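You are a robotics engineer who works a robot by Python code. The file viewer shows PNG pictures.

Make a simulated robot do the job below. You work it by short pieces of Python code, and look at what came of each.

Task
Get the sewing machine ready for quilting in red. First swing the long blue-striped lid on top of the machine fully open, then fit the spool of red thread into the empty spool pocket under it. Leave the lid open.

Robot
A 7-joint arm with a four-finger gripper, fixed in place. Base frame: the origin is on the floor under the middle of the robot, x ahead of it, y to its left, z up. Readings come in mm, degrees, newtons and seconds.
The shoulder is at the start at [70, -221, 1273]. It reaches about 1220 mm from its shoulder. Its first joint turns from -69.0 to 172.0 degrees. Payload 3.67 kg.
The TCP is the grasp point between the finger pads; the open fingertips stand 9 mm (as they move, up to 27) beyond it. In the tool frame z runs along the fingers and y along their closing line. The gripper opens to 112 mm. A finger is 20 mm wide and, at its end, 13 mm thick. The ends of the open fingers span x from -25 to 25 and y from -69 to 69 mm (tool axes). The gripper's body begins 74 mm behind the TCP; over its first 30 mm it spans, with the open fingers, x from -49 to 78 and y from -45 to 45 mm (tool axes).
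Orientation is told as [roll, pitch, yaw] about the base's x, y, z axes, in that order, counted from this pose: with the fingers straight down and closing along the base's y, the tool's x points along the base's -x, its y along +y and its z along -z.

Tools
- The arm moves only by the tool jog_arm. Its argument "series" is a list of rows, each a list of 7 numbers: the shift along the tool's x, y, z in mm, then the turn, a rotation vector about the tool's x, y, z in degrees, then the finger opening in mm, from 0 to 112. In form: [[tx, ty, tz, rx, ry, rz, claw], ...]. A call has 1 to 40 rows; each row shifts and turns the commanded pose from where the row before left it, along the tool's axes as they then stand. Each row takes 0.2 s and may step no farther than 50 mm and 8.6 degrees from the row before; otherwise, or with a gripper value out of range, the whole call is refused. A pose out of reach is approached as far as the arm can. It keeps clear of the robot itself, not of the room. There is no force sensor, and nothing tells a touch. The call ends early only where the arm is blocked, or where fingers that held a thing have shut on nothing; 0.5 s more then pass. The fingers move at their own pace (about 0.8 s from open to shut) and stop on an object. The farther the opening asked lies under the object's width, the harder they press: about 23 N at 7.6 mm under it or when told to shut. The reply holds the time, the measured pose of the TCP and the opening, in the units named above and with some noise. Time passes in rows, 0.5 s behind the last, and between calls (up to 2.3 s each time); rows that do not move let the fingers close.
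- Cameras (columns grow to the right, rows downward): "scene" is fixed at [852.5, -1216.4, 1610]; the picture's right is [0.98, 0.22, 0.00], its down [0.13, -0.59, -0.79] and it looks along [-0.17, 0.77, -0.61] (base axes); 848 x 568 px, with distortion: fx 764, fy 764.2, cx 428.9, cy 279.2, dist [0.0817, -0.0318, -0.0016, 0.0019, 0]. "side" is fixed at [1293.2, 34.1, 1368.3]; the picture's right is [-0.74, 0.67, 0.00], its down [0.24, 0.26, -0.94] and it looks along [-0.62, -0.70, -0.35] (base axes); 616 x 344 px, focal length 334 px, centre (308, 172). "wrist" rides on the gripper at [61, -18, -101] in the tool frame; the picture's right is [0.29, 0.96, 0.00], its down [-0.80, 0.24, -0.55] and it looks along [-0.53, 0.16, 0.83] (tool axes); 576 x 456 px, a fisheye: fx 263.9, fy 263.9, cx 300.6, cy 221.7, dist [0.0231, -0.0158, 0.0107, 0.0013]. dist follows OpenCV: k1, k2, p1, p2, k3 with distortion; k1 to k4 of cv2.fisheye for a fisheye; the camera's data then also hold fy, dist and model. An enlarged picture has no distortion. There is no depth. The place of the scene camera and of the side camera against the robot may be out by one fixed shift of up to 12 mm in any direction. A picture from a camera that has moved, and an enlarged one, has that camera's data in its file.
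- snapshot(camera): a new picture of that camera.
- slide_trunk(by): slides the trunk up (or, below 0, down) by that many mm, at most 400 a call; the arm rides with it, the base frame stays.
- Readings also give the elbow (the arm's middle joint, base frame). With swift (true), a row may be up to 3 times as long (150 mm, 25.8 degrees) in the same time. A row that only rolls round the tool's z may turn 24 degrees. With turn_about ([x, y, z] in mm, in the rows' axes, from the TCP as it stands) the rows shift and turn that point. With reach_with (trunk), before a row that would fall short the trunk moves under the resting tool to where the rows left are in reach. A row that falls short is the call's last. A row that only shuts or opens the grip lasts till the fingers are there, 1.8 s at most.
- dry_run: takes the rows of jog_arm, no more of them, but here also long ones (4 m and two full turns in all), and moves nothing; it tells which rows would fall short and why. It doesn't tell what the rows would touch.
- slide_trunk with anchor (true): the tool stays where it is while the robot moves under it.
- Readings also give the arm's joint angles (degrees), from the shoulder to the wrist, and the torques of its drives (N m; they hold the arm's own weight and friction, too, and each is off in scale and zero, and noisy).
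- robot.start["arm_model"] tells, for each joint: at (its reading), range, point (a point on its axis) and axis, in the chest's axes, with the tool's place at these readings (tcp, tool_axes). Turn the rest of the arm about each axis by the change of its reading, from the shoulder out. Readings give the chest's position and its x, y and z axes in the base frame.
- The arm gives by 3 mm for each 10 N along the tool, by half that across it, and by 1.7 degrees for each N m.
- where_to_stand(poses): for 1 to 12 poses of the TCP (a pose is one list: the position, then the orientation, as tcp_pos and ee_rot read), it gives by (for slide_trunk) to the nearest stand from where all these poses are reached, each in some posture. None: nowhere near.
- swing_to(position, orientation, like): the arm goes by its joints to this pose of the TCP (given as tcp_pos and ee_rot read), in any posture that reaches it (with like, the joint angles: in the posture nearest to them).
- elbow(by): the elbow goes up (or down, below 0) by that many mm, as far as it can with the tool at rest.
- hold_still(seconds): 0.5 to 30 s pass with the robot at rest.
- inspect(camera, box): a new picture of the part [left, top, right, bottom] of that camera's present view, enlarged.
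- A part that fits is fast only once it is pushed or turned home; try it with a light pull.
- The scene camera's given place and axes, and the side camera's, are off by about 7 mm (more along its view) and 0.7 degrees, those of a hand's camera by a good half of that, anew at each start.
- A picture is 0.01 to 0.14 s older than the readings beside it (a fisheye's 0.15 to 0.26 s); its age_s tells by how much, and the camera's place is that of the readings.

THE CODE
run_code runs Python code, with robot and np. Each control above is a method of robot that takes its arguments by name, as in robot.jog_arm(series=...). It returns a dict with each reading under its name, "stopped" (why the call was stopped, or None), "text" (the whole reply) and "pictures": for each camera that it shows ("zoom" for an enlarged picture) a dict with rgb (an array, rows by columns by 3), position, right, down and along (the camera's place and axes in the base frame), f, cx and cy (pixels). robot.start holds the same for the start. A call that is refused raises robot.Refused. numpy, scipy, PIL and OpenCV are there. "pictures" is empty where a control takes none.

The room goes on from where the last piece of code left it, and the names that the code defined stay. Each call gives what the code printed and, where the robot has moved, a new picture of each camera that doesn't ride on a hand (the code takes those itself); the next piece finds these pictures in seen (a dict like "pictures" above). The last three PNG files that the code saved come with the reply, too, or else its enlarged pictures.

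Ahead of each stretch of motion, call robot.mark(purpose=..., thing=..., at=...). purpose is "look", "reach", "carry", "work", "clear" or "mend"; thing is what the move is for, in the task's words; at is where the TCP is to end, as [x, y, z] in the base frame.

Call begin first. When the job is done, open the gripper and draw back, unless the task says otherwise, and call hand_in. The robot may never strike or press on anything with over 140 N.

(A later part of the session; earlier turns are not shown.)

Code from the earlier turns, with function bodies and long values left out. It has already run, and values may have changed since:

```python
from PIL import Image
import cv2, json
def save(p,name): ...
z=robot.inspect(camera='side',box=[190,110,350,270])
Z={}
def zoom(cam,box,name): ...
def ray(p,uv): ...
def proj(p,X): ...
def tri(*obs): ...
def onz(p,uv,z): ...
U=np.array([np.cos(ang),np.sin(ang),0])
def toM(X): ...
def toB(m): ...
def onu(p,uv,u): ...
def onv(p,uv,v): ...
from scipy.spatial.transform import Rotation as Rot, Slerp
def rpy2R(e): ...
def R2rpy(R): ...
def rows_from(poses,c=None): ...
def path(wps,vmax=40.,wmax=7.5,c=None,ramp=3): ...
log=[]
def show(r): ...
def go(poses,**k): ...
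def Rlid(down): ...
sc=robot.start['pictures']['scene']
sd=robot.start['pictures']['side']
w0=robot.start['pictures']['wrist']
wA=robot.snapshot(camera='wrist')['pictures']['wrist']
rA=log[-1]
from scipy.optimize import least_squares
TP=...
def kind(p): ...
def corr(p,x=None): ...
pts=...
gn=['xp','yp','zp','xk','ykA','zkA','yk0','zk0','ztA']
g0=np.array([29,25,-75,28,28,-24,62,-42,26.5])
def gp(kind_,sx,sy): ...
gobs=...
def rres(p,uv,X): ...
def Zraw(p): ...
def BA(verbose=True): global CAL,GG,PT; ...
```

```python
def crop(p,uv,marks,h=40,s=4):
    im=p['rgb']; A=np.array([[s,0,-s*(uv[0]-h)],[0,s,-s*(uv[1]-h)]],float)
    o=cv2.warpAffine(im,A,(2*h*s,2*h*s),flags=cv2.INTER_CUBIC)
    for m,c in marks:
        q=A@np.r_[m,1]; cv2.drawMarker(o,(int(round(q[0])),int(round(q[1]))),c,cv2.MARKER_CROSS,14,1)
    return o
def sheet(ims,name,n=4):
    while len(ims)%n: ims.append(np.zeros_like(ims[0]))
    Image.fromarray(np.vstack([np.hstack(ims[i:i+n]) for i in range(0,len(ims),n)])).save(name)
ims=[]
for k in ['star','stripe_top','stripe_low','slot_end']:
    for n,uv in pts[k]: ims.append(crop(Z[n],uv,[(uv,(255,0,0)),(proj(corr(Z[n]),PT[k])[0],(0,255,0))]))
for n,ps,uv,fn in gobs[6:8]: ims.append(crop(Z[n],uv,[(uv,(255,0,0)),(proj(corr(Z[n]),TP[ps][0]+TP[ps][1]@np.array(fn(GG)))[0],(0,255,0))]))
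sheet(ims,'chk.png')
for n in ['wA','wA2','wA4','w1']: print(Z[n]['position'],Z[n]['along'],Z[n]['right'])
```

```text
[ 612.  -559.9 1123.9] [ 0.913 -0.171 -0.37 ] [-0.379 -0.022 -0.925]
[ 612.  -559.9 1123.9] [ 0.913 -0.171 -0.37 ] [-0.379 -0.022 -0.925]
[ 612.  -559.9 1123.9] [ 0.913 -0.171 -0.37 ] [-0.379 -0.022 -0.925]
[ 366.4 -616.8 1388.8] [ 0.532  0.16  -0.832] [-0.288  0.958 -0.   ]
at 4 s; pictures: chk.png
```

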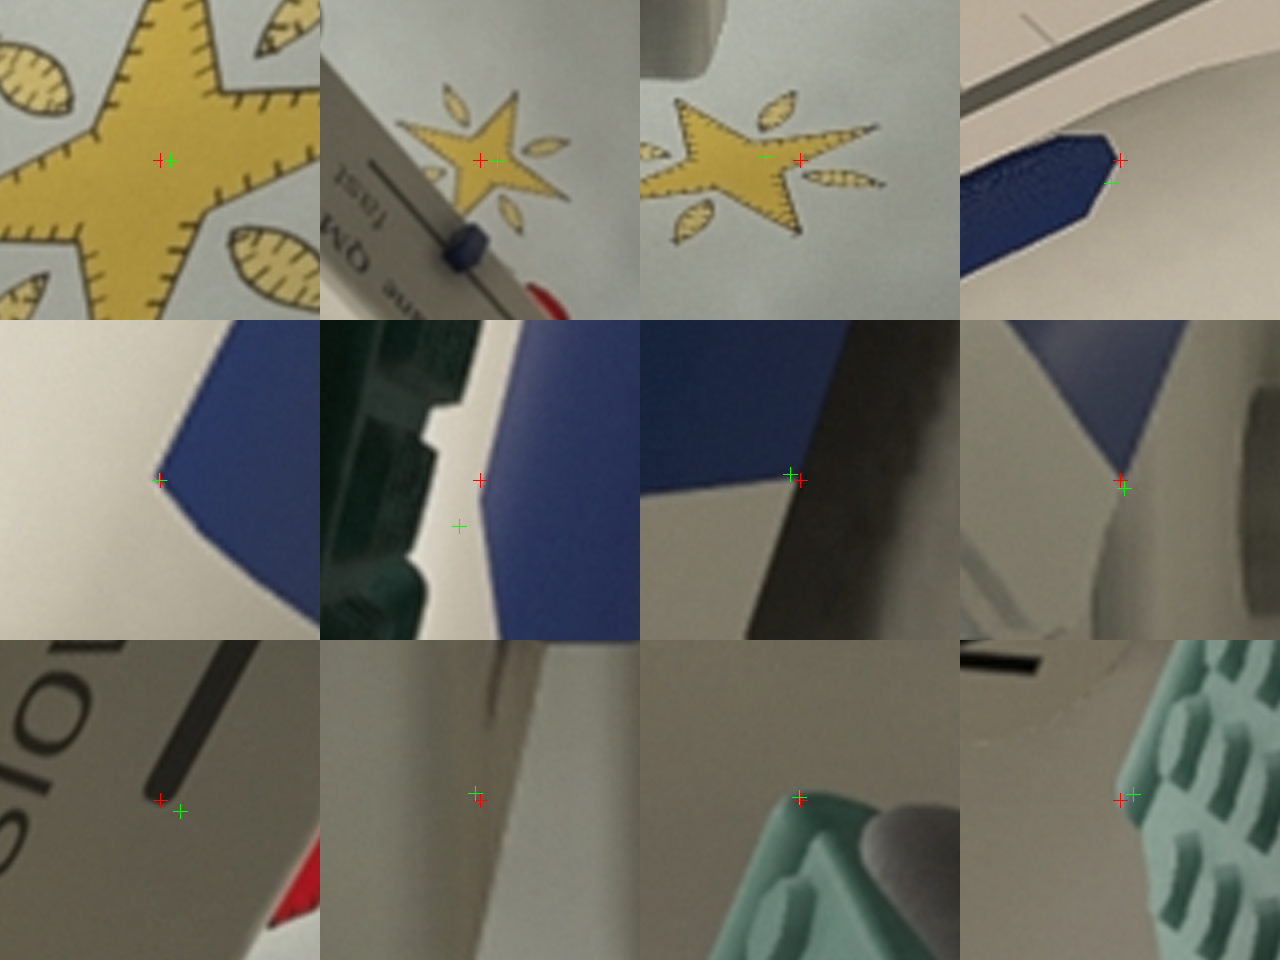

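```python
pts['star']=[('wA4',(246,353)),('w1',(474,362)),('s7',(346,227))]
pts['star_tip']=[('wA4',(326,333)),('w1',(496.5,372)),('s7',(382.5,217.5))]
pts['slot_end']=[('wA4',(127,311)),('sA2',(523,161))]
pts['stripe_top'][2]=('wA2',(55,240))
BA()
ims=[]
for n,ps,uv,fn in gobs: ims.append(crop(Z[n],uv,[(uv,(255,0,0)),(proj(corr(Z[n]),TP[ps][0]+TP[ps][1]@np.array(fn(GG)))[0],(0,255,0))],h=25))
for k in ['led','N','tab','tape','spool','star_tip']:
    for n,uv in pts[k][:2]: ims.append(crop(Z[n],uv,[(uv,(255,0,0)),(proj(corr(Z[n]),PT[k])[0],(0,255,0))],h=25))
sheet(ims,'chk.png',7)
```

```text
[[-6.285 -7.841 13.481  0.695  0.726 -0.386]
 [ 4.799 -4.002 -2.229 -0.138  0.009  0.337]
 [ 0.825  0.481 -8.022 -0.341 -0.038  0.122]]
{'xp': np.float64(26.3), 'yp': np.float64(28.2), 'zp': np.float64(-77.6), 'xk': np.float64(26.0), 'ykA': np.float64(33.7), 'zkA': np.float64(-22.7), 'yk0': np.float64(69.6), 'zk0': np.float64(-40.8), 'ztA': np.float64(26.1)}
spool [217.9 127.9 881.4] [-0.2 -0.1 -0.3  0.1]
stripe_low [ -53.1  133.8 1038. ] [ 0.5  0.3 -0.2 -0.5]
stripe_top [ -46.8  111.6 1068.4] [ 0.8 -2.2  0.2  0.2  1.1 -2.5]
led [-125.9  135.6 1006. ] [-0. -0.  0.  0.]
N [ -22.   132.5 1014.2] [-0.4 -0.3  0.2  0.3]
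tab [ -52.3  135.9 1018.6] [-0.2 -0.2  0.1  0.2]
star [-168.8  119.1  843.1] [ 0.   0.9 -2.4 -0.4 -0.  -0.3]
slot_end [-166.3  181.2  987. ] [-0.1 -0.1  0.   0. ]
tape [-200.6   71.5 1069.4] [ 0.2  0.2  0.3 -0.2]
star_tip [-184.6  151.   845.6] [ 0.5 -0.8  6.3 17.9 -0.3  0.2]
[-1.6 -0.8 -0.7  1.5  0.3  0.4  0.   0.5  0.1 -5.4 -0.3  0.  -0.3  0.5
 -1.2  0.5  1.1 -0.6  0.6  0.  -0.1 -0.1  0.2  1.1  0.1  0.3  0.5  0.6
 -0.9 -0.7  0.1  0.  -1.1 -0.5  2.   0.3 -0.1 -0.7 -0.7 -0.3  0.7  0.2
 -0.   0.5 -0.2 -0.4 -0.3 -0.7  0.2 -0.1  0.8  0.2 -0.9 -0.   0.2  0.7
 -0.3 -0.3 -0.7  0.8]
at 4 s; pictures: chk.png
```

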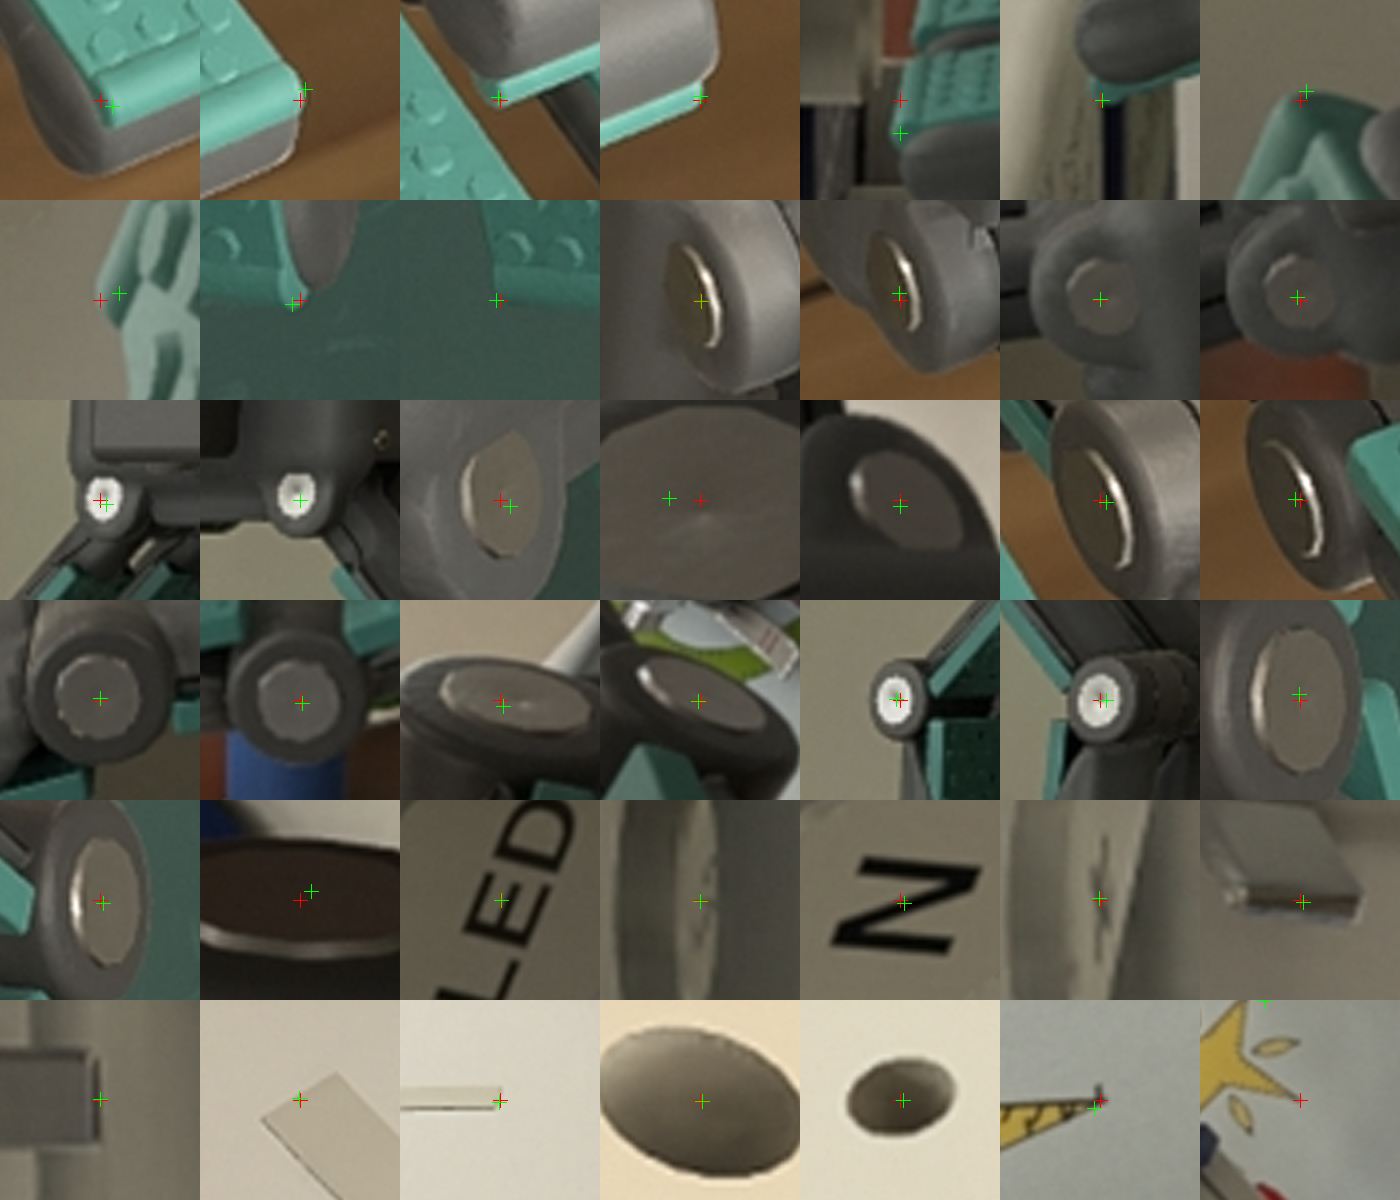

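```python
pts['star_tip'][1]=('w1',(483,345)); gobs[4]=('g3','A',(104,284),gp('tA',-1,1))
pts['seam_top']=[('wA2',(297,138)),('wA3',(117,551))]; del pts['seam_top']
pts['stripe_far']=[('w1',(160,243)),('s6',(283,35))]
BA()
C=lambda n:corr(Z[n])
print('lip line z=1038'); 
for n,uv in [('wA2',(239,300)),('wA2',(338,0)),('wA3',(298,0)),('wA3',(112,565)),('wA1',(414,0)),('s6',(340,103)),('sA2',(300,146)),('wA2',(226,340)),('wA2',(225,378))]: print(n,uv,toM(onz(C(n),uv,1038)).round(1))
print('body front, v=129')
for n,uv in [('wA2',(297,138)),('wA2',(303,152)),('wA2',(322,162)),('wA2',(455,184)),('wA2',(322,297))]: print(uv,[onv(C(n),uv,v).round(1) for v in (122,125,128)])
print('tab root',onu(C('sA2'),(281,216),-52)); print('led root',onu(C('sA2'),(335,152),-126)); print('N root',onu(C('sA2'),(266,279),-22))
print('panel root',onu(C('sA2'),(343,75),-150),onu(C('sA2'),(348,240),-150),onu(C('sA2'),(400,40),-150))
print('lid rear',toM(tri((C('c4'),(656,403)),(C('s2'),(51,217)))[0]),tri((C('c4'),(656,403)),(C('s2'),(51,217)))[1])
for uv in [(51,217),(55,180),(80,152),(150,132),(250,122),(330,118),(400,130),(430,148),(447,168),(318,180),(315,150),(290,212),(152,205),(62,228),(410,240)]:
    print(uv,onu(C('s2'),uv,5).round(1),onu(C('s2'),uv,-15).round(1))
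```

```text
[[-5.998 -7.407 13.168  0.721  0.711 -0.372]
 [ 5.74  -3.99  -3.055 -0.145 -0.056  0.321]
 [ 0.149  0.534 -8.108 -0.285  0.28  -0.068]]
{'xp': np.float64(26.3), 'yp': np.float64(28.2), 'zp': np.float64(-77.7), 'xk': np.float64(26.0), 'ykA': np.float64(33.8), 'zkA': np.float64(-22.7), 'yk0': np.float64(69.6), 'zk0': np.float64(-40.9), 'ztA': np.float64(26.2)}
spool [218.2 128.  881.1] [-0.2 -0.1 -0.3  0.1]
stripe_low [ -53.4  133.7 1037.6] [ 0.7  0.4 -0.3 -0.7]
stripe_top [ -46.9  111.4 1068.2] [ 0.9 -2.5  0.2  0.1  1.8 -2.4]
led [-126.4  135.3 1005.7] [-0.1 -0.1  0.   0.1]
N [ -22.5  132.4 1013.6] [-0.1 -0.1  0.   0.1]
tab [ -52.7  135.7 1018. ] [ 0.  0. -0. -0.]
star [-169.9  118.8  842.1] [ 0.3  0.5 -0.7  0.2 -0.2 -0.3]
slot_end [-167.   180.9  986.6] [-0.2 -0.2  0.1  0.2]
tape [-200.6   71.2 1069.4] [ 0.1  0.1  0.2 -0.1]
star_tip [-187.5  149.7  843.2] [-0.1  0.2 -0.7 -0.1  0.2  0. ]
stripe_far [-455.6  107.5 1065.2] [ 0. -0. -0. -0.]
[-1.6 -0.9 -0.7  1.4  0.3  0.4  0.   0.5  0.3 -0.6 -0.2  0.1 -0.2  0.1
 -0.6  0.3  1.1 -0.6  0.5 -0.1 -0.   0.   0.2  1.2  0.1  0.3  0.6  0.8
 -1.1 -0.8 -0.  -0.1 -1.1 -0.6  1.2  0.3 -0.2 -0.7 -0.7 -0.2  0.7  0.1
  0.1  0.6 -0.1 -0.4 -0.7 -0.5  0.1 -0.4  0.6  0.2 -1.  -0.   0.2  0.9
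 -0.3 -0.2 -0.7  1.3]
lip line z=1038
wA2 (239, 300) [ -54.3  135.8 1038. ]
wA2 (338, 0) [-110.3  134.6 1038. ]
wA3 (298, 0) [-183.5  133.6 1038. ]
wA3 (112, 565) [ -83.6  136.  1038. ]
wA1 (414, 0) [-233.6  134.3 1038. ]
s6 (340, 103) [-445.6  132.6 1038. ]
sA2 (300, 146) [ -53.2  133.6 1038. ]
wA2 (226, 340) [ -45.7  136.  1038. ]
wA2 (225, 378) [ -40.6  141.1 1038. ]
body front, v=129
(297, 138) [array([ -81.4,  122. , 1031.3]), array([ -82.5,  125. , 1032.6]), array([ -83.7,  128. , 1034. ])]
(303, 152) [array([ -79. ,  122. , 1029.2]), array([ -80.2,  125. , 1030.6]), array([ -81.4,  128. , 1032. ])]
(322, 162) [array([ -77.7,  122. , 1024.9]), array([ -78.9,  125. , 1026.4]), array([ -80.1,  128. , 1027.8])]
(455, 184) [array([-78. , 122. , 996.5]), array([-79.2, 125. , 998.4]), array([ -80.5,  128. , 1000.2])]
(322, 297) [array([ -49.8,  122. , 1014.9]), array([ -51.4,  125. , 1016.5]), array([ -53. ,  128. , 1018.1])]
tab root [ -52.     127.781 1018.189]
led root [-126.     130.731 1005.714]
N root [ -22.     128.612 1013.681]
panel root [-150.     130.096 1020.195] [-150.     129.523  967.015] [-150.     147.342 1031.5  ]
lid rear [  13.587   11.597 1035.7  ] [0.2, 0.2]
(51, 217) [   5.     8.7 1031.8] [ -15.     1.5 1022.6]
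(55, 180) [   5.    11.4 1044.9] [ -15.     4.2 1036. ]
(80, 152) [   5.    20.5 1054.8] [ -15.    13.6 1046.2]
(150, 132) [   5.    43.9 1062.2] [ -15.    37.6 1053.7]
(250, 122) [   5.    76.3 1066.2] [ -15.    71.  1057.9]
(330, 118) [   5.   102.1 1068. ] [ -15.    97.4 1059.8]
(400, 130) [   5.   124.2 1064.3] [ -15.   120.1 1056. ]
(430, 148) [   5.   133.4 1058.3] [ -15.   129.6 1049.8]
(447, 168) [   5.   138.5 1051.6] [ -15.   134.8 1042.9]
(318, 180) [   5.    96.8 1046.6] [ -15.    92.  1037.7]
(315, 150) [   5.    96.6 1057. ] [ -15.    91.7 1048.4]
(290, 212) [   5.    87.  1035.2] [ -15.    81.9 1026. ]
(152, 205) [   5.    42.3 1036.7] [ -15.    36.  1027.6]
(62, 228) [   5.   12. 1028.] [ -15.     4.8 1018.6]
(410, 240) [   5.   125.4 1026.1] [ -15.   121.3 1016.8]
at 4 s; pictures: none, as the robot has not moved
```

```python
TIP=np.array([0,20.4,26.5])
def tipPose(m,down=15,g=40): R=Rlid(down); return (toB(m)-R@TIP,R,g)
def tipnow(r): return toM(np.array(r['tcp_pos'])+rpy2R(r['ee_rot'])@TIP).round(1)
e=tipPose([-88,140,1031.5])
robot.mark(purpose='reach',thing='long blue-striped lid',at=e[0].round(1).tolist())
r=go(path([e],vmax=18)); print(tipnow(r)); rB=r
TP['B']=(np.array(r['tcp_pos']),rpy2R(r['ee_rot']))
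zoom('wrist',[270,110,400,240],'wB1')
zoom('side',[258,168,298,203],'sB')
zoom('wrist',[150,20,450,320],'wB2');
```

```text
t 5.9 stopped None tcpM [ -88.3  159.  1057.6] cmdM [ -88.   160.3 1058.1] rot [-74.9, -0.1, 44.5] cmd [-75.    0.   44.7] gap 40.8
 q [130.4, 19.9, -15.0, 109.9, -156.0, -58.8, 81.8] tau [39.32, -12.48, 0.58, -9.49, -0.24, -1.32, -0.09] elbow [464.1, -406.9, 1560.3] chest z 1273.7
[ -88.3  138.7 1031. ]
wB1 (576, 576, 3) 1059.1 131.0 499.1
sB (344, 616, 3) 3287.9 602.9 39.3
wB2 (576, 576, 3) 354.5 289.4 404.1
at 6 s; pictures: scene, side, wB1.png, sB.png, wB2.png
```

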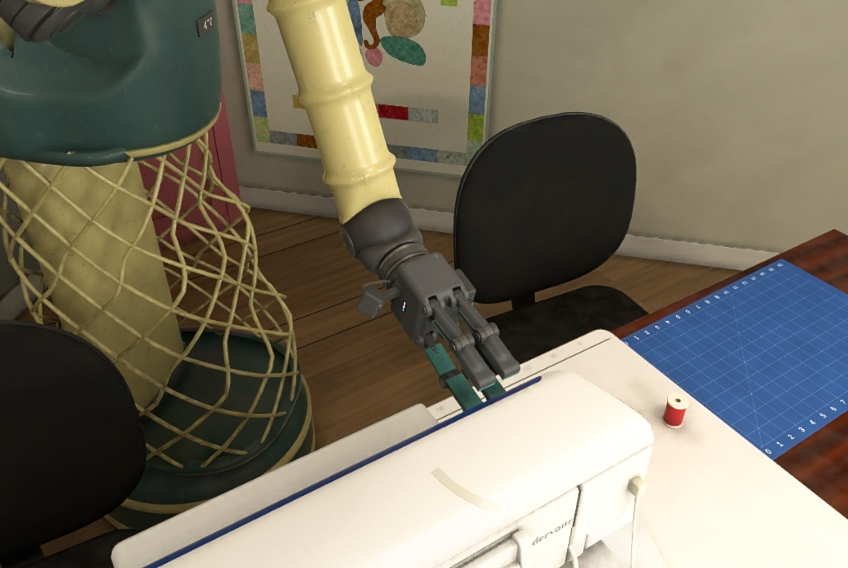

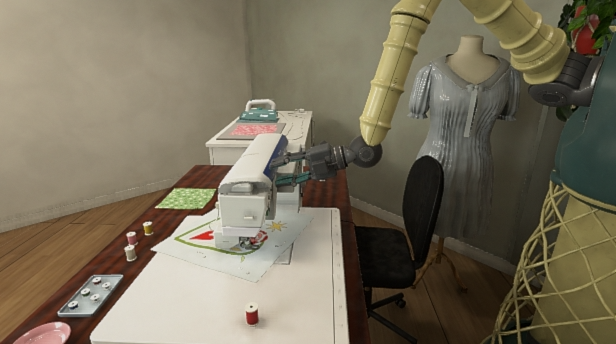

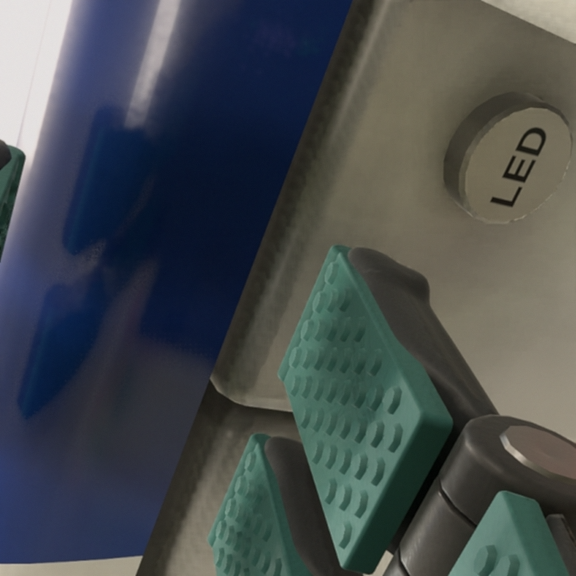

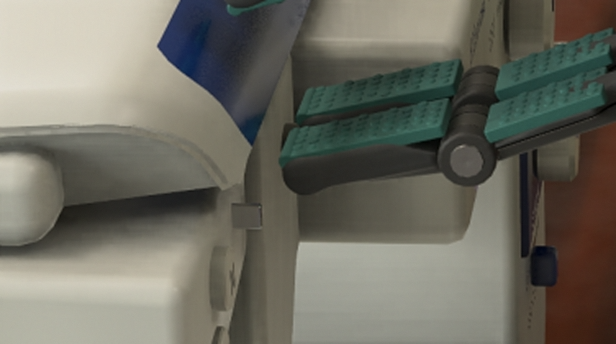

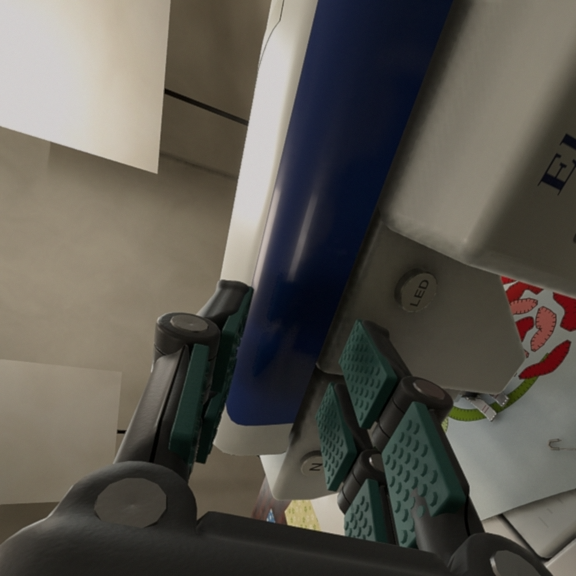

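```python
pts['stripe_low'].append(('wB1',(143,557))); pts['led'].append(('wB1',(519,165))); pts['N'].append(('wB2',(316,467)))
pts['seam']=[('wB1',(229,402)),('wA2',(322,162))]
gobs.append(('sB','B',(466,160),gp('kA',-1,1))); gobs.append(('sB','B',(280,162),gp('tA',-1,1)))
BA()
for n,uv in [('wB1',(351,0)),('wB1',(212,375)),('wB1',(143,557))]: print(n,uv,toM(onz(C(n),uv,PT['stripe_low'][2])).round(1))
```

```text
[[-6.944 -7.004 12.79   0.761  0.776 -0.359]
 [ 5.078 -5.077 -4.02  -0.211 -0.004  0.311]
 [-0.123  1.018 -8.363 -0.126  0.373 -0.016]]
{'xp': np.float64(26.1), 'yp': np.float64(28.2), 'zp': np.float64(-77.9), 'xk': np.float64(25.9), 'ykA': np.float64(33.8), 'zkA': np.float64(-22.9), 'yk0': np.float64(69.7), 'zk0': np.float64(-41.2), 'ztA': np.float64(26.1)}
spool [218.5 127.9 881.2] [-0.2 -0.1 -0.3  0.1]
stripe_low [ -54.4  133.5 1037.1] [-0.3  1.8 -0.3 -0.8  1.3 -0.4]
stripe_top [ -47.   111.4 1068.2] [ 0.9 -2.7  0.2  0.1  2.1 -2.7]
led [-127.3  135.3 1005.2] [-0.8  0.7 -0.   0.   0.7 -0.5]
N [ -23.1  132.3 1013.2] [-0.6  0.5  0.1 -0.   1.  -0.9]
tab [ -52.9  135.7 1017.9] [ 0.  0. -0. -0.]
star [-170.6  119.   841.3] [ 0.2  0.4 -0.3 -0.1 -0.3 -0.3]
slot_end [-167.3  181.1  986.4] [-0.2 -0.2  0.1  0.2]
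tape [-200.7   71.4 1069.3] [ 0.1  0.1  0.1 -0.1]
star_tip [-188.1  150.   842.4] [-0.2  0.2 -0.4 -0.4  0.1 -0.1]
stripe_far [-456.   107.9 1064.8] [ 0.1 -0.1 -0.  -0.1]
seam [ -75.6  116.1 1022.2] [-0.3  0.1  0.3 -0.1]
[-1.5 -0.9 -0.5  1.3  0.4  0.3  0.2  0.5  0.2 -0.6 -0.3  0.  -0.1  0.1
 -0.6  0.2  1.  -0.7  0.4 -0.2 -0.2  0.1  0.2  1.2 -0.   0.3  0.5  0.8
 -1.  -0.7  0.1 -0.1 -1.  -0.5  0.9  0.4 -0.4 -0.4 -0.8 -0.2  0.6  0.2
 -0.   0.5 -0.2 -0.3 -1.  -0.6  0.2 -0.4  0.9  0.3 -0.9 -0.   0.3  1.
 -0.3 -0.2 -0.8  1.3  0.1 -0.5  0.3  1.3]
wB1 (351, 0) [-140.5  133.6 1037.1]
wB1 (212, 375) [ -89.4  134.5 1037.1]
wB1 (143, 557) [ -55.6  134.6 1037.1]
at 6 s; pictures: none, as the robot has not moved
```

```python
H=np.array([10,1035.])
def arc(th,r): return [-88,H[0]+r*np.cos(np.radians(th)),H[1]+r*np.sin(np.radians(th))]
tips=[[-88,137,1031.5],[-88,134,1031.8],[-88,131.5,1032.5],[-88,130,1034],[-88,129,1036],[-88,127.8,1039],[-88,126,1043],[-88,123.5,1048],arc(10,112.5),arc(14,112),arc(18.5,112),arc(23,112),arc(27,112),arc(30,112)]
ps=[tipPose(t) for t in tips]
robot.mark(purpose='work',thing='long blue-striped lid',at=ps[-1][0].round(1).tolist())
r=go(ps); print(tipnow(r))
TP['C']=(np.array(r['tcp_pos']),rpy2R(r['ee_rot']))
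zoom('side',[205,125,315,205],'sC')
zoom('scene',[480,330,700,540],'cC')
zoom('wrist',[200,20,500,320],'wC');
```

```text
t 9.1 stopped None tcpM [ -88.8  125.7 1116.1] cmdM [ -88.   127.3 1117.6] rot [-74.8, 0.0, 44.5] cmd [-75.    0.   44.7] gap 41.2
 q [135.2, 19.0, -17.4, 107.2, -155.1, -51.9, 78.8] tau [39.87, -15.17, 0.3, -12.0, -0.21, -1.72, -0.07] elbow [438.2, -400.3, 1596.6] chest z 1274.6
[ -88.8  105.5 1089.5]
sC (344, 616, 3) 1438.4 514.4 202.1
cC (572, 848, 3) 2096.4 -13.1 -138.3
wC (576, 576, 3) 333.0 166.8 413.9
at 9 s; pictures: scene, side, sC.png, cC.png, wC.png
```

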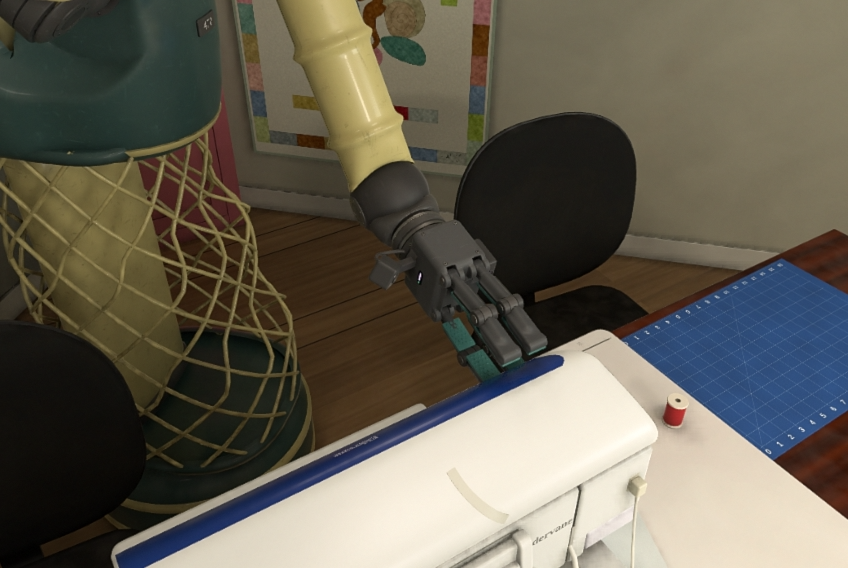

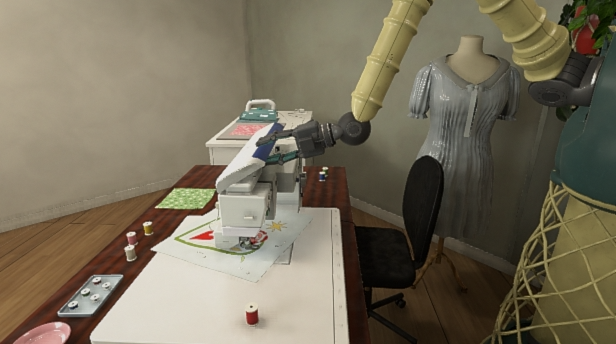

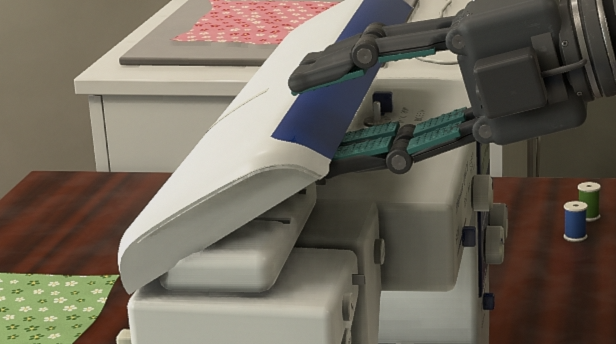

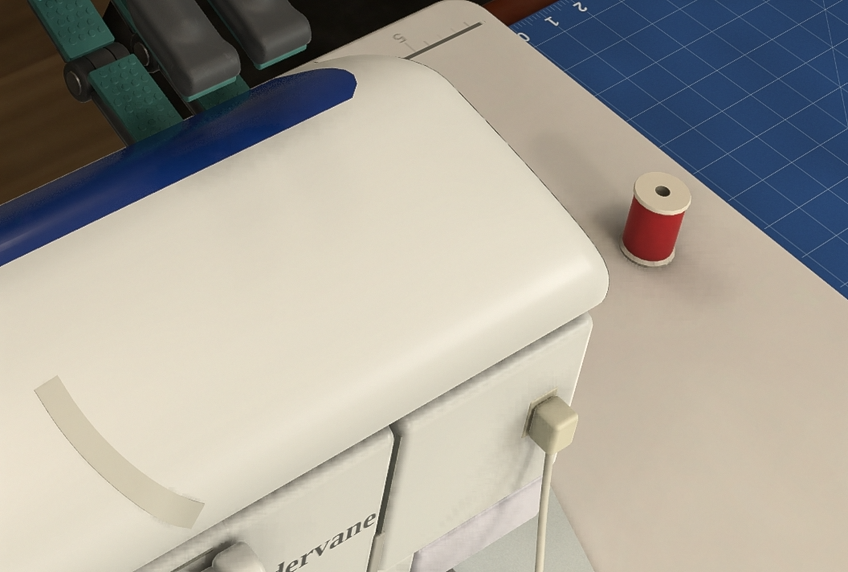

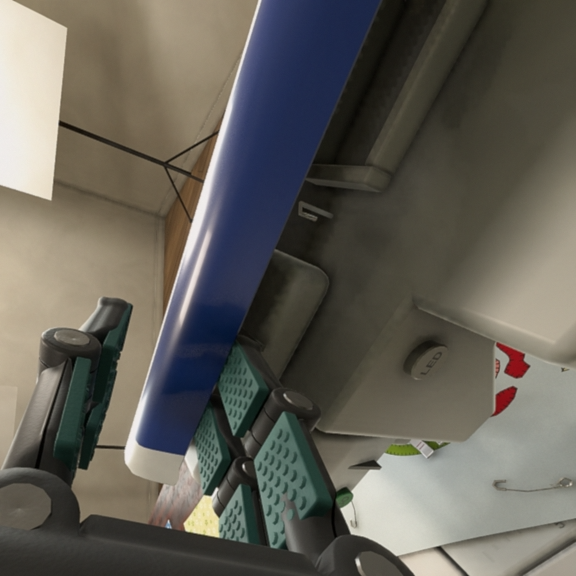

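```python
lidobs={'tape1':[(0,'c1',(146,342)),(1,'cC',(58,376))],'tape2':[(0,'c1',(128,353)),(1,'cC',(34,391))],
'tape3':[(0,'c1',(285,425)),(1,'cC',(204,504))],'tape4':[(0,'c1',(279,448)),(1,'cC',(195,528))],
'tapem':[(0,'c1',(137,347.5)),(1,'cC',(46,383.5)),(0,'s3',(187,148)),(1,'sC',(268,90))],
'st':[(0,'sA2',(207,47)),(1,'sC',(271,136)),(0,'c4',(166,136)),(1,'cC',(353,98))],
'sl':[(0,'sA2',(300,146)),(0,'wB1',(143,557)),(0,'wA2',(239,300)),(1,'sC',(332,159)),(1,'wC',(186,455))]}
def lidrot(m,h,th):
    c,s=np.cos(np.radians(th)),np.sin(np.radians(th)); a,b=m[1]-h[0],m[2]-h[1]
    return np.array([m[0],h[0]+c*a-s*b,h[1]+s*a+c*b])
def fitlid(th0):
    n=len(th0)
    def f(x):
        th=np.r_[0,x[2:2+n]]; X=x[2+n:].reshape(-1,3); r=[]
        for k,m in zip(lidobs,X):
            for i,nm,uv in lidobs[k]: r+=rres(dict(C(nm),raw=Z[nm]),uv,toB(lidrot(m,x[:2],th[i])))
        return r
    s=least_squares(f,np.r_[10,1035,th0,np.tile([-150,70,1060.],len(lidobs))],loss='soft_l1')
    print('hinge',s.x[:2],'angles',s.x[2:2+n]); print(s.x[2+n:].reshape(-1,3).round(1)); print(np.round(s.fun,1)); return s.x
x=fitlid([28])
print('lip now',lidrot(x[-3:],x[:2],x[2]))
```

```text
hinge [   9.452 1033.072] angles [27.279]
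[[-196.4   71.5 1069.8]
 [-205.4   70.8 1069.7]
 [-169.9   17.9 1060.9]
 [-175.3   13.2 1057. ]
 [-200.7   71.4 1069.3]
 [ -49.1  110.9 1067.4]
 [ -55.   133.8 1037.2]]
[-0.1  0.1  0.1 -0.1  0.4 -0.2 -0.3  0.1  0.1 -0.1 -0.1  0.1 -0.7  0.4
  0.7 -0.3  0.1 -0.2  0.1  0.3  0.1 -0.1  0.4  0.   0.3  0.   0.7 -0.6
  0.5 -0.1  0.   0.7 -1.  -0.2  1.   0.  -0.6  2.4  0.8 -1.2  0.4 -1.3]
lip now [ -54.969  118.088 1093.73 ]
at 9 s; pictures: none, as the robot has not moved
```

```python
H=np.array([10,1034.])
ths=[33,38,44,51,58,65,72,78,84,89,94,98,101,103]
ps=[tipPose(arc(t,np.interp(t,[30,70,103],[113,113,110]))) for t in ths]
robot.mark(purpose='work',thing='long blue-striped lid',at=ps[-1][0].round(1).tolist())
r=go(ps); print(tipnow(r))
TP['D']=(np.array(r['tcp_pos']),rpy2R(r['ee_rot']))
zoom('side',[185,110,315,205],'sD')
zoom('scene',[440,330,700,560],'cD')
Z['wD']=robot.snapshot(camera='wrist')['pictures']['wrist']; save(Z['wD'],'wD.png')
```

```text
t 12.6 stopped None tcpM [ -88.5    3.7 1165.8] cmdM [ -88.     5.6 1167.7] rot [-74.8, -0.1, 44.5] cmd [-75.    0.   44.7] gap 41.2
 q [132.5, 21.4, -19.4, 89.4, -152.8, -37.5, 73.2] tau [43.18, -17.4, -0.25, -15.53, -0.32, -1.61, -0.11] elbow [447.5, -424.5, 1573.1] chest z 1272.8
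[ -88.5  -16.5 1139.2]
sD (344, 616, 3) 1211.3 518.0 224.5
cD (572, 848, 3) 1916.4 74.3 -126.4
at 13 s; pictures: scene, side, sD.png, cD.png, wD.png
```

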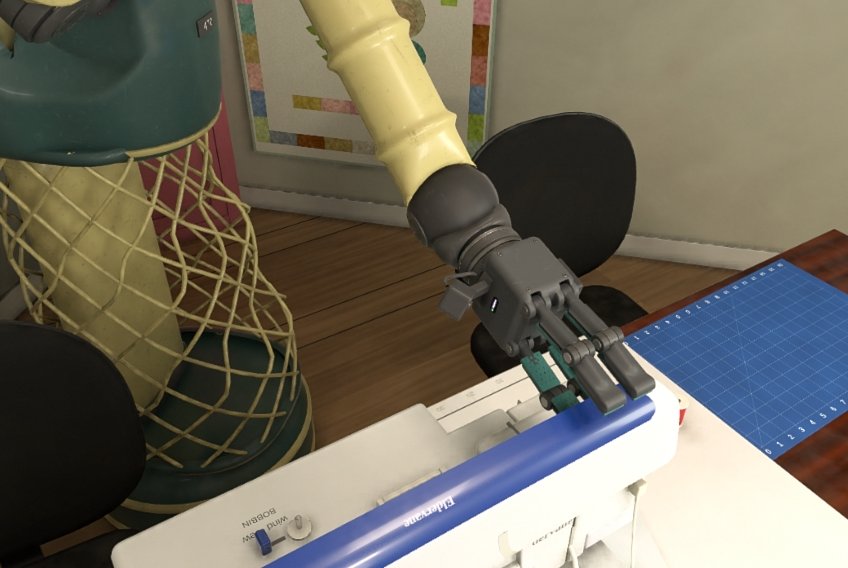

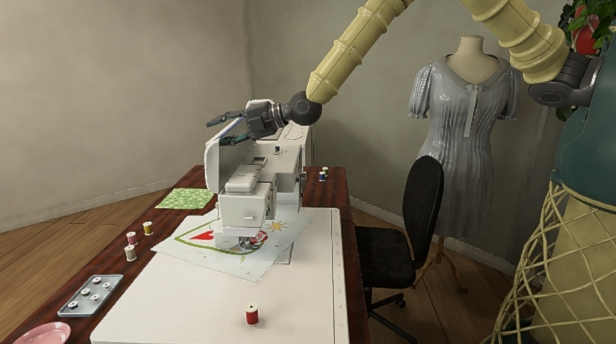

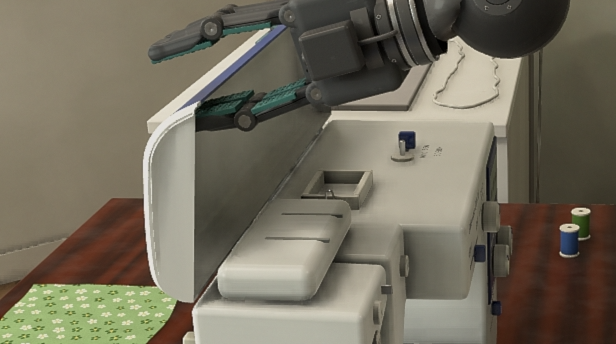

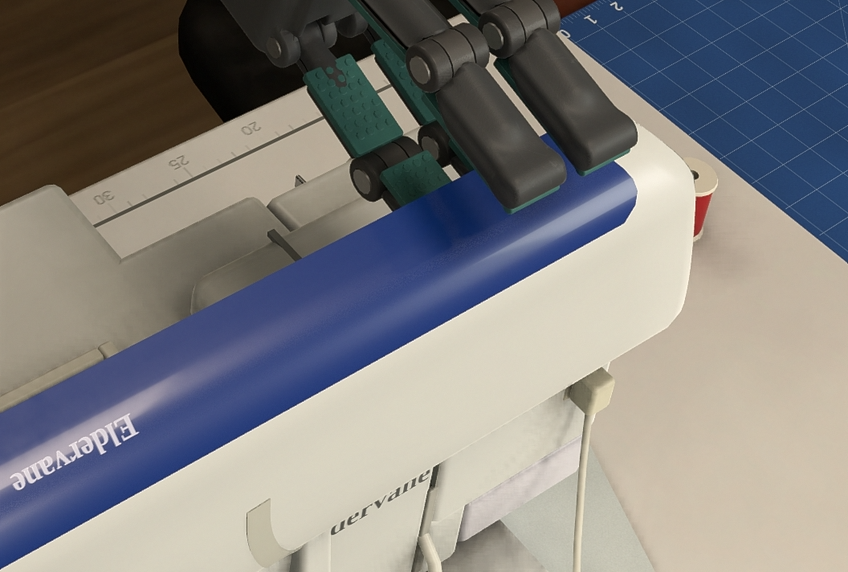

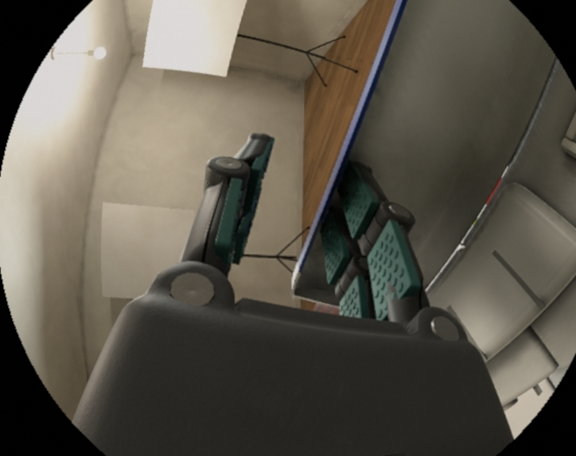

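```python
lidobs['tape1'].append((2,'cD',(270,498))); lidobs['tape2'].append((2,'cD',(248,510)))
lidobs['st'].append((2,'cD',(627,222))); lidobs['sl'].append((2,'sD',(200,102)))
x=fitlid([27,90])
zoom('side',[245,140,290,175],'sD2')
zoom('side',[198,115,258,160],'sD3')
zoom('wrist',[280,130,420,310],'wD2');
```

```text
hinge [  10.343 1033.21 ] angles [27.519 89.423]
[[-196.1   72.  1068.9]
 [-204.6   71.5 1068.3]
 [-169.7   18.1 1060.7]
 [-175.    13.4 1056.7]
 [-200.7   71.5 1069.3]
 [ -49.   111.  1067.3]
 [ -54.9  133.7 1037.2]]
[-0.2 -0.2  0.4  0.  -0.3 -0.  -0.  -0.4 -0.3  0.7  0.3 -0.3  0.  -0.
 -0.   0.  -0.8  0.5  0.8 -0.3  0.1 -0.   0.   0.1 -0.  -0.1  0.4 -0.1
  0.1 -0.1  0.8 -0.7  0.6 -0.  -0.1  0.6  0.  -0.1 -0.8 -0.3  1.2  0.
 -0.4  2.3  1.  -1.2  0.6 -1.2 -0.4  0.4]
sD2 (344, 616, 3) 3287.9 706.1 314.5
sD3 (344, 616, 3) 2557.2 919.6 435.7
wD2 (576, 576, 3) 757.7 127.3 293.7
at 13 s; pictures: sD2.png, sD3.png, wD2.png
```

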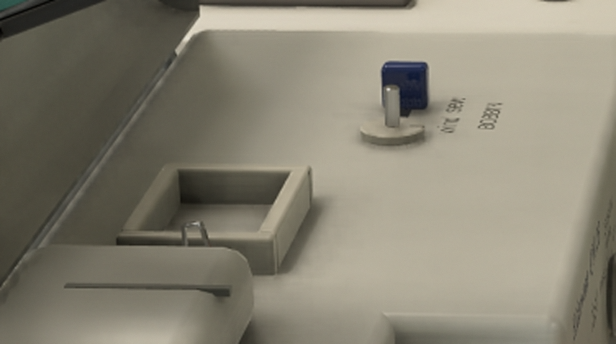

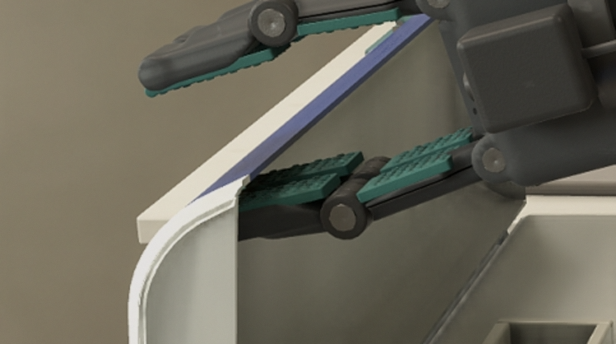

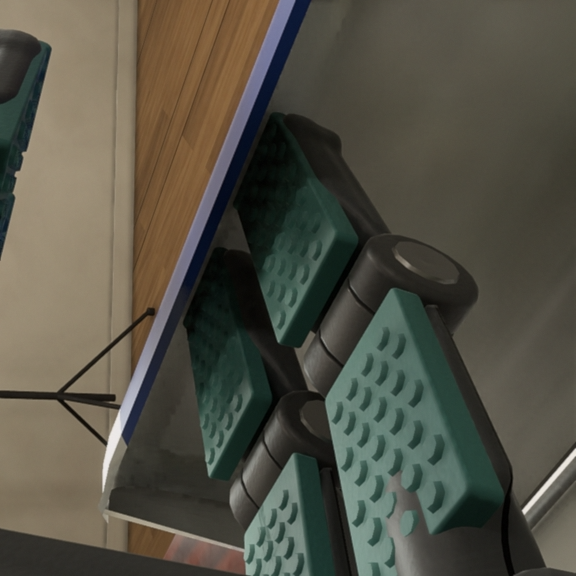

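```python
from scipy.optimize import minimize_scalar
HG=x[:2].copy()
def lidangle():
    p=robot.inspect(camera='scene',box=[440,360,720,568])['pictures']['zoom']; im=p['rgb'].astype(float); q=corr(p)
    b=(im[...,2]-im[...,0])>15; out=[]
    for col in (150,200,250,300):
        ys=np.where(b[:,col])[0]; o,d=ray(q,(col,ys.max()+.5)); n=np.cross(d,U); n/=np.linalg.norm(n)
        out.append(minimize_scalar(lambda t:abs((toB(lidrot([-150,110.3,1066.8],HG,t))-o)@n),bounds=(60,150),method='bounded').x)
    return float(np.median(out))
a0=lidangle(); print('lid',a0)
th=103
robot.mark(purpose='work',thing='long blue-striped lid',at=tipPose(arc(122,108))[0].round(1).tolist())
for k in range(7):
    r=go([tipPose(arc(th+2,109)),tipPose(arc(th+4,108.5))]); th+=4
    a=lidangle(); t=tipnow(r); ta=np.degrees(np.arctan2(t[2]-H[1],t[1]-H[0]))
    print('cmd',th,'tip angle',round(ta,1),'lid',round(a,1))
    if a-a0<2.8 or a-a0>7 or ta<th-0.3: break
    a0=a
zoom('side',[185,110,315,205],'sE');
zoom('wrist',[280,130,420,310],'wE2');
```

```text
lid 89.62323077434709
t 14.0 stopped None tcpM [ -89.1   -2.2 1162.7] cmdM [ -88.    -1.4 1164.3] rot [-74.9, -0.1, 44.5] cmd [-75.    0.   44.7] gap 40.7
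 q [131.8, 21.8, -19.2, 88.2, -152.9, -37.2, 73.1] tau [41.74, -16.1, 0.27, -14.89, -0.38, -1.31, -0.09] elbow [449.0, -426.6, 1567.0] chest z 1272.9
cmd 107 tip angle 107.6 lid 93.5
t 14.9 stopped None tcpM [ -90.3   -8.9 1160.1] cmdM [ -88.    -8.6 1161.9] rot [-74.9, -0.1, 44.5] cmd [-75.    0.   44.7] gap 40.7
 q [130.9, 21.6, -19.6, 87.0, -152.9, -36.4, 73.7] tau [42.53, -16.33, -0.34, -14.95, -0.24, -1.21, -0.18] elbow [453.9, -425.3, 1558.6] chest z 1272.4
cmd 111 tip angle 111.5 lid 96.6
t 15.8 stopped None tcpM [ -88.9  -11.1 1157.3] cmdM [ -88.   -15.5 1158.9] rot [-74.1, 0.0, 44.9] cmd [-75.    0.   44.7] gap 42.4
 q [130.6, 22.0, -19.4, 86.4, -153.2, -35.5, 73.5] tau [44.75, -15.63, -1.84, -20.73, -0.42, -2.35, -0.08] elbow [455.9, -429.0, 1557.4] chest z 1273.0
cmd 115 tip angle 113.0 lid 96.9
sE (344, 616, 3) 1211.3 518.0 224.5
wE2 (576, 576, 3) 757.7 127.3 293.7
at 16 s; pictures: scene, side, sE.png, wE2.png
```

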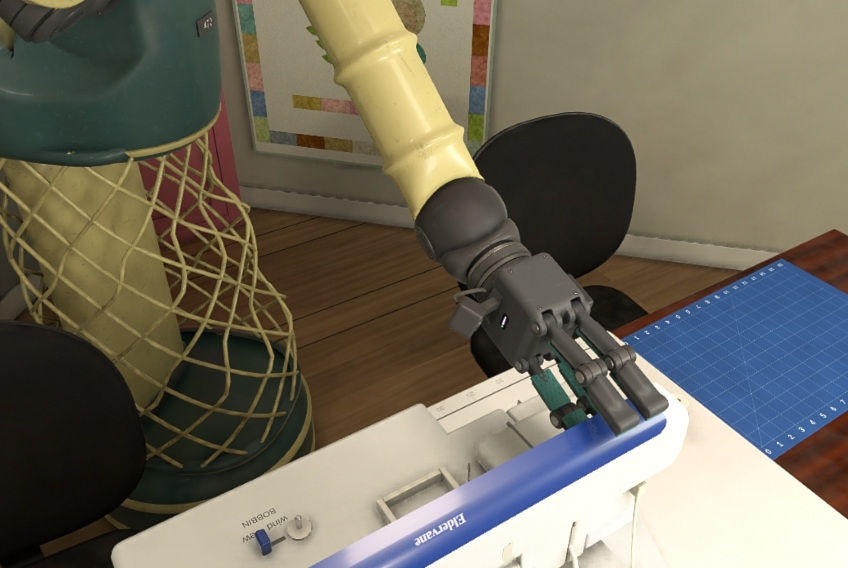

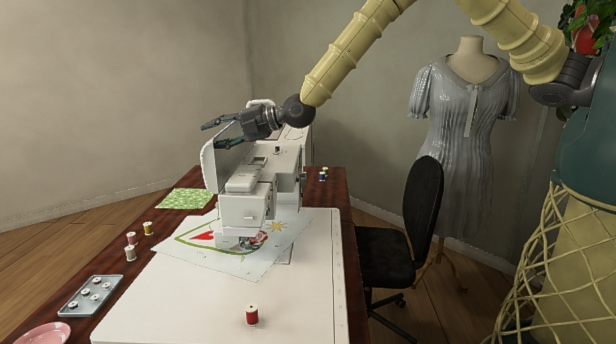

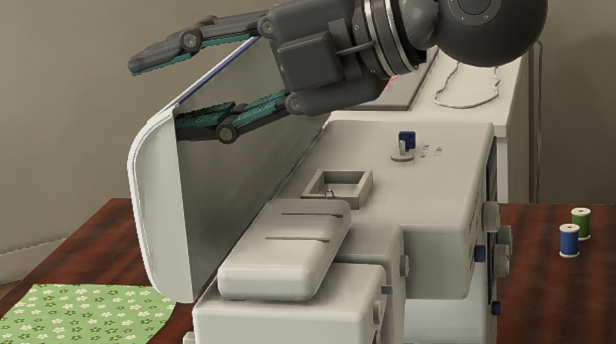

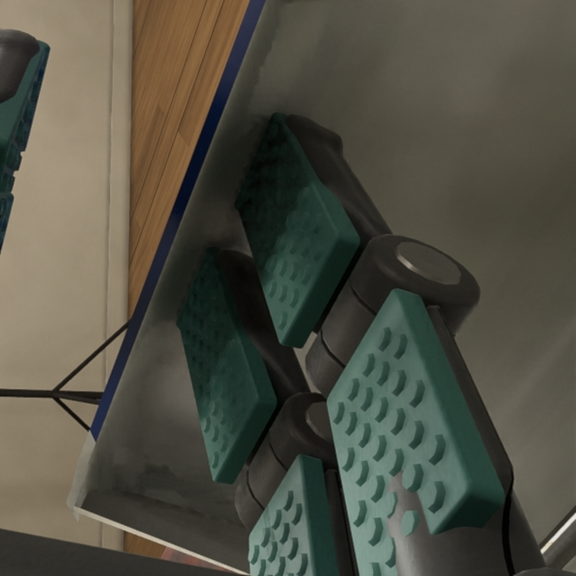

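```python
zoom('scene',[365,450,485,535],'cP')
zoom('side',[248,151,274,169],'sP')
zoom('scene',[220,400,560,568],'cP2');
```

```text
cP (572, 848, 3) 5215.6 451.0 -1161.9
sP (344, 616, 3) 5352.3 1060.0 364.0
cP2 (572, 848, 3) 1915.8 520.7 -153.5
at 16 s; pictures: cP.png, sP.png, cP2.png
```

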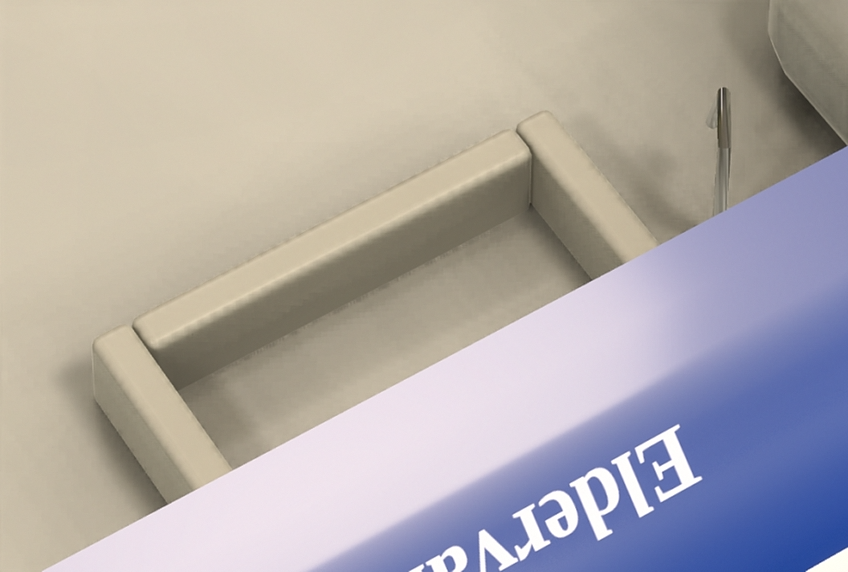

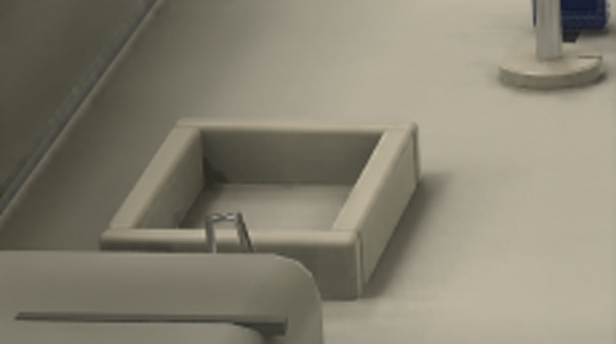

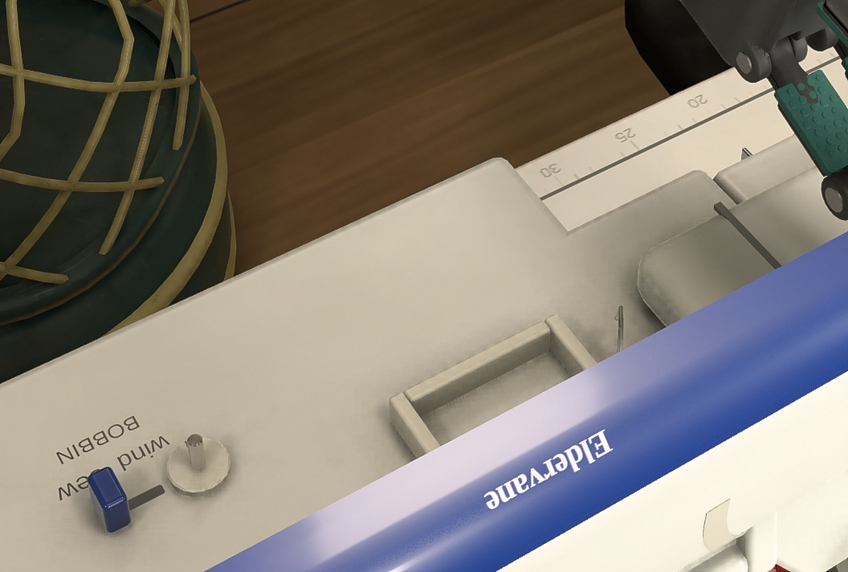

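```python
def T(*o):
    X,e=tri(*[(C(n),uv) for n,uv in o]); return toM(X).round(1),e
print('near front outer',T(('cP',(548,110)),('sP',(360,232))))
print('far front outer',T(('cP',(94,340)),('sP',(416,123))))
print('near front inner',T(('cP',(531,148)),('sP',(333,228))))
print('far front inner',T(('cP',(152,351)),('sP',(385,130))))
print('pin',T(('cP2',(194,439)),('sD2',(391,88))))
print('guide',T(('cP',(724,92)),('sP',(238,214))))
zt=1045
for uv in [(360,232),(416,123),(178,120),(100,236),(333,228),(385,130),(202,128),(133,228)]: print(uv,toM(onz(C('sP'),uv,zt)).round(1))
for uv in [(548,110),(94,340),(531,148),(152,351),(625,261),(231,468)]: print(uv,toM(onz(C('cP'),uv,zt)).round(1))
# spool size
from scipy.optimize import brentq
S=PT['spool']; 
def circ(c,r): a=np.linspace(0,2*np.pi,60); return c+np.stack([r*np.cos(a),r*np.sin(a),0*a],1)
ims=[]
for n in ('c3','s4'):
    im=Z[n]['rgb'].copy()
    for c,rr in [(S,15),(S-[0,0,41],15)]:
        cv2.polylines(im,[np.int32(proj(C(n),circ(c,rr))*16)],True,(0,200,0),1,cv2.LINE_AA,4)
    Image.fromarray(im).save(n+'o.png')
```

```text
near front outer (array([-180.6,   88.9, 1044.6]), [1.2, 1.2])
far front outer (array([-250.9,   88.3, 1043.2]), [0.0, 0.0])
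near front inner (array([-185.7,   83.9, 1044. ]), [0.1, 0.1])
far front inner (array([-245.5,   82.9, 1043.3]), [0.2, 0.2])
pin (array([-318.3,  104.8, 1049.3]), [0.2, 0.2])
guide (array([-163.4,   71.1, 1054.4]), [0.1, 0.1])
(360, 232) [-181.1   89.9 1045. ]
(416, 123) [-245.4   89.4 1045. ]
(178, 120) [-245.2   42.1 1045. ]
(100, 236) [-176.8   42.2 1045. ]
(333, 228) [-183.1   84.5 1045. ]
(385, 130) [-240.8   84.  1045. ]
(202, 128) [-240.5   47.9 1045. ]
(133, 228) [-181.5   47.3 1045. ]
(548, 110) [-180.7   87.3 1045. ]
(94, 340) [-251.5   87.1 1045. ]
(531, 148) [-186.2   83.1 1045. ]
(152, 351) [-246.    81.6 1045. ]
(625, 261) [-185.9   60.9 1045. ]
(231, 468) [-246.5   60.8 1045. ]
at 16 s; pictures: c3o.png, s4o.png
```

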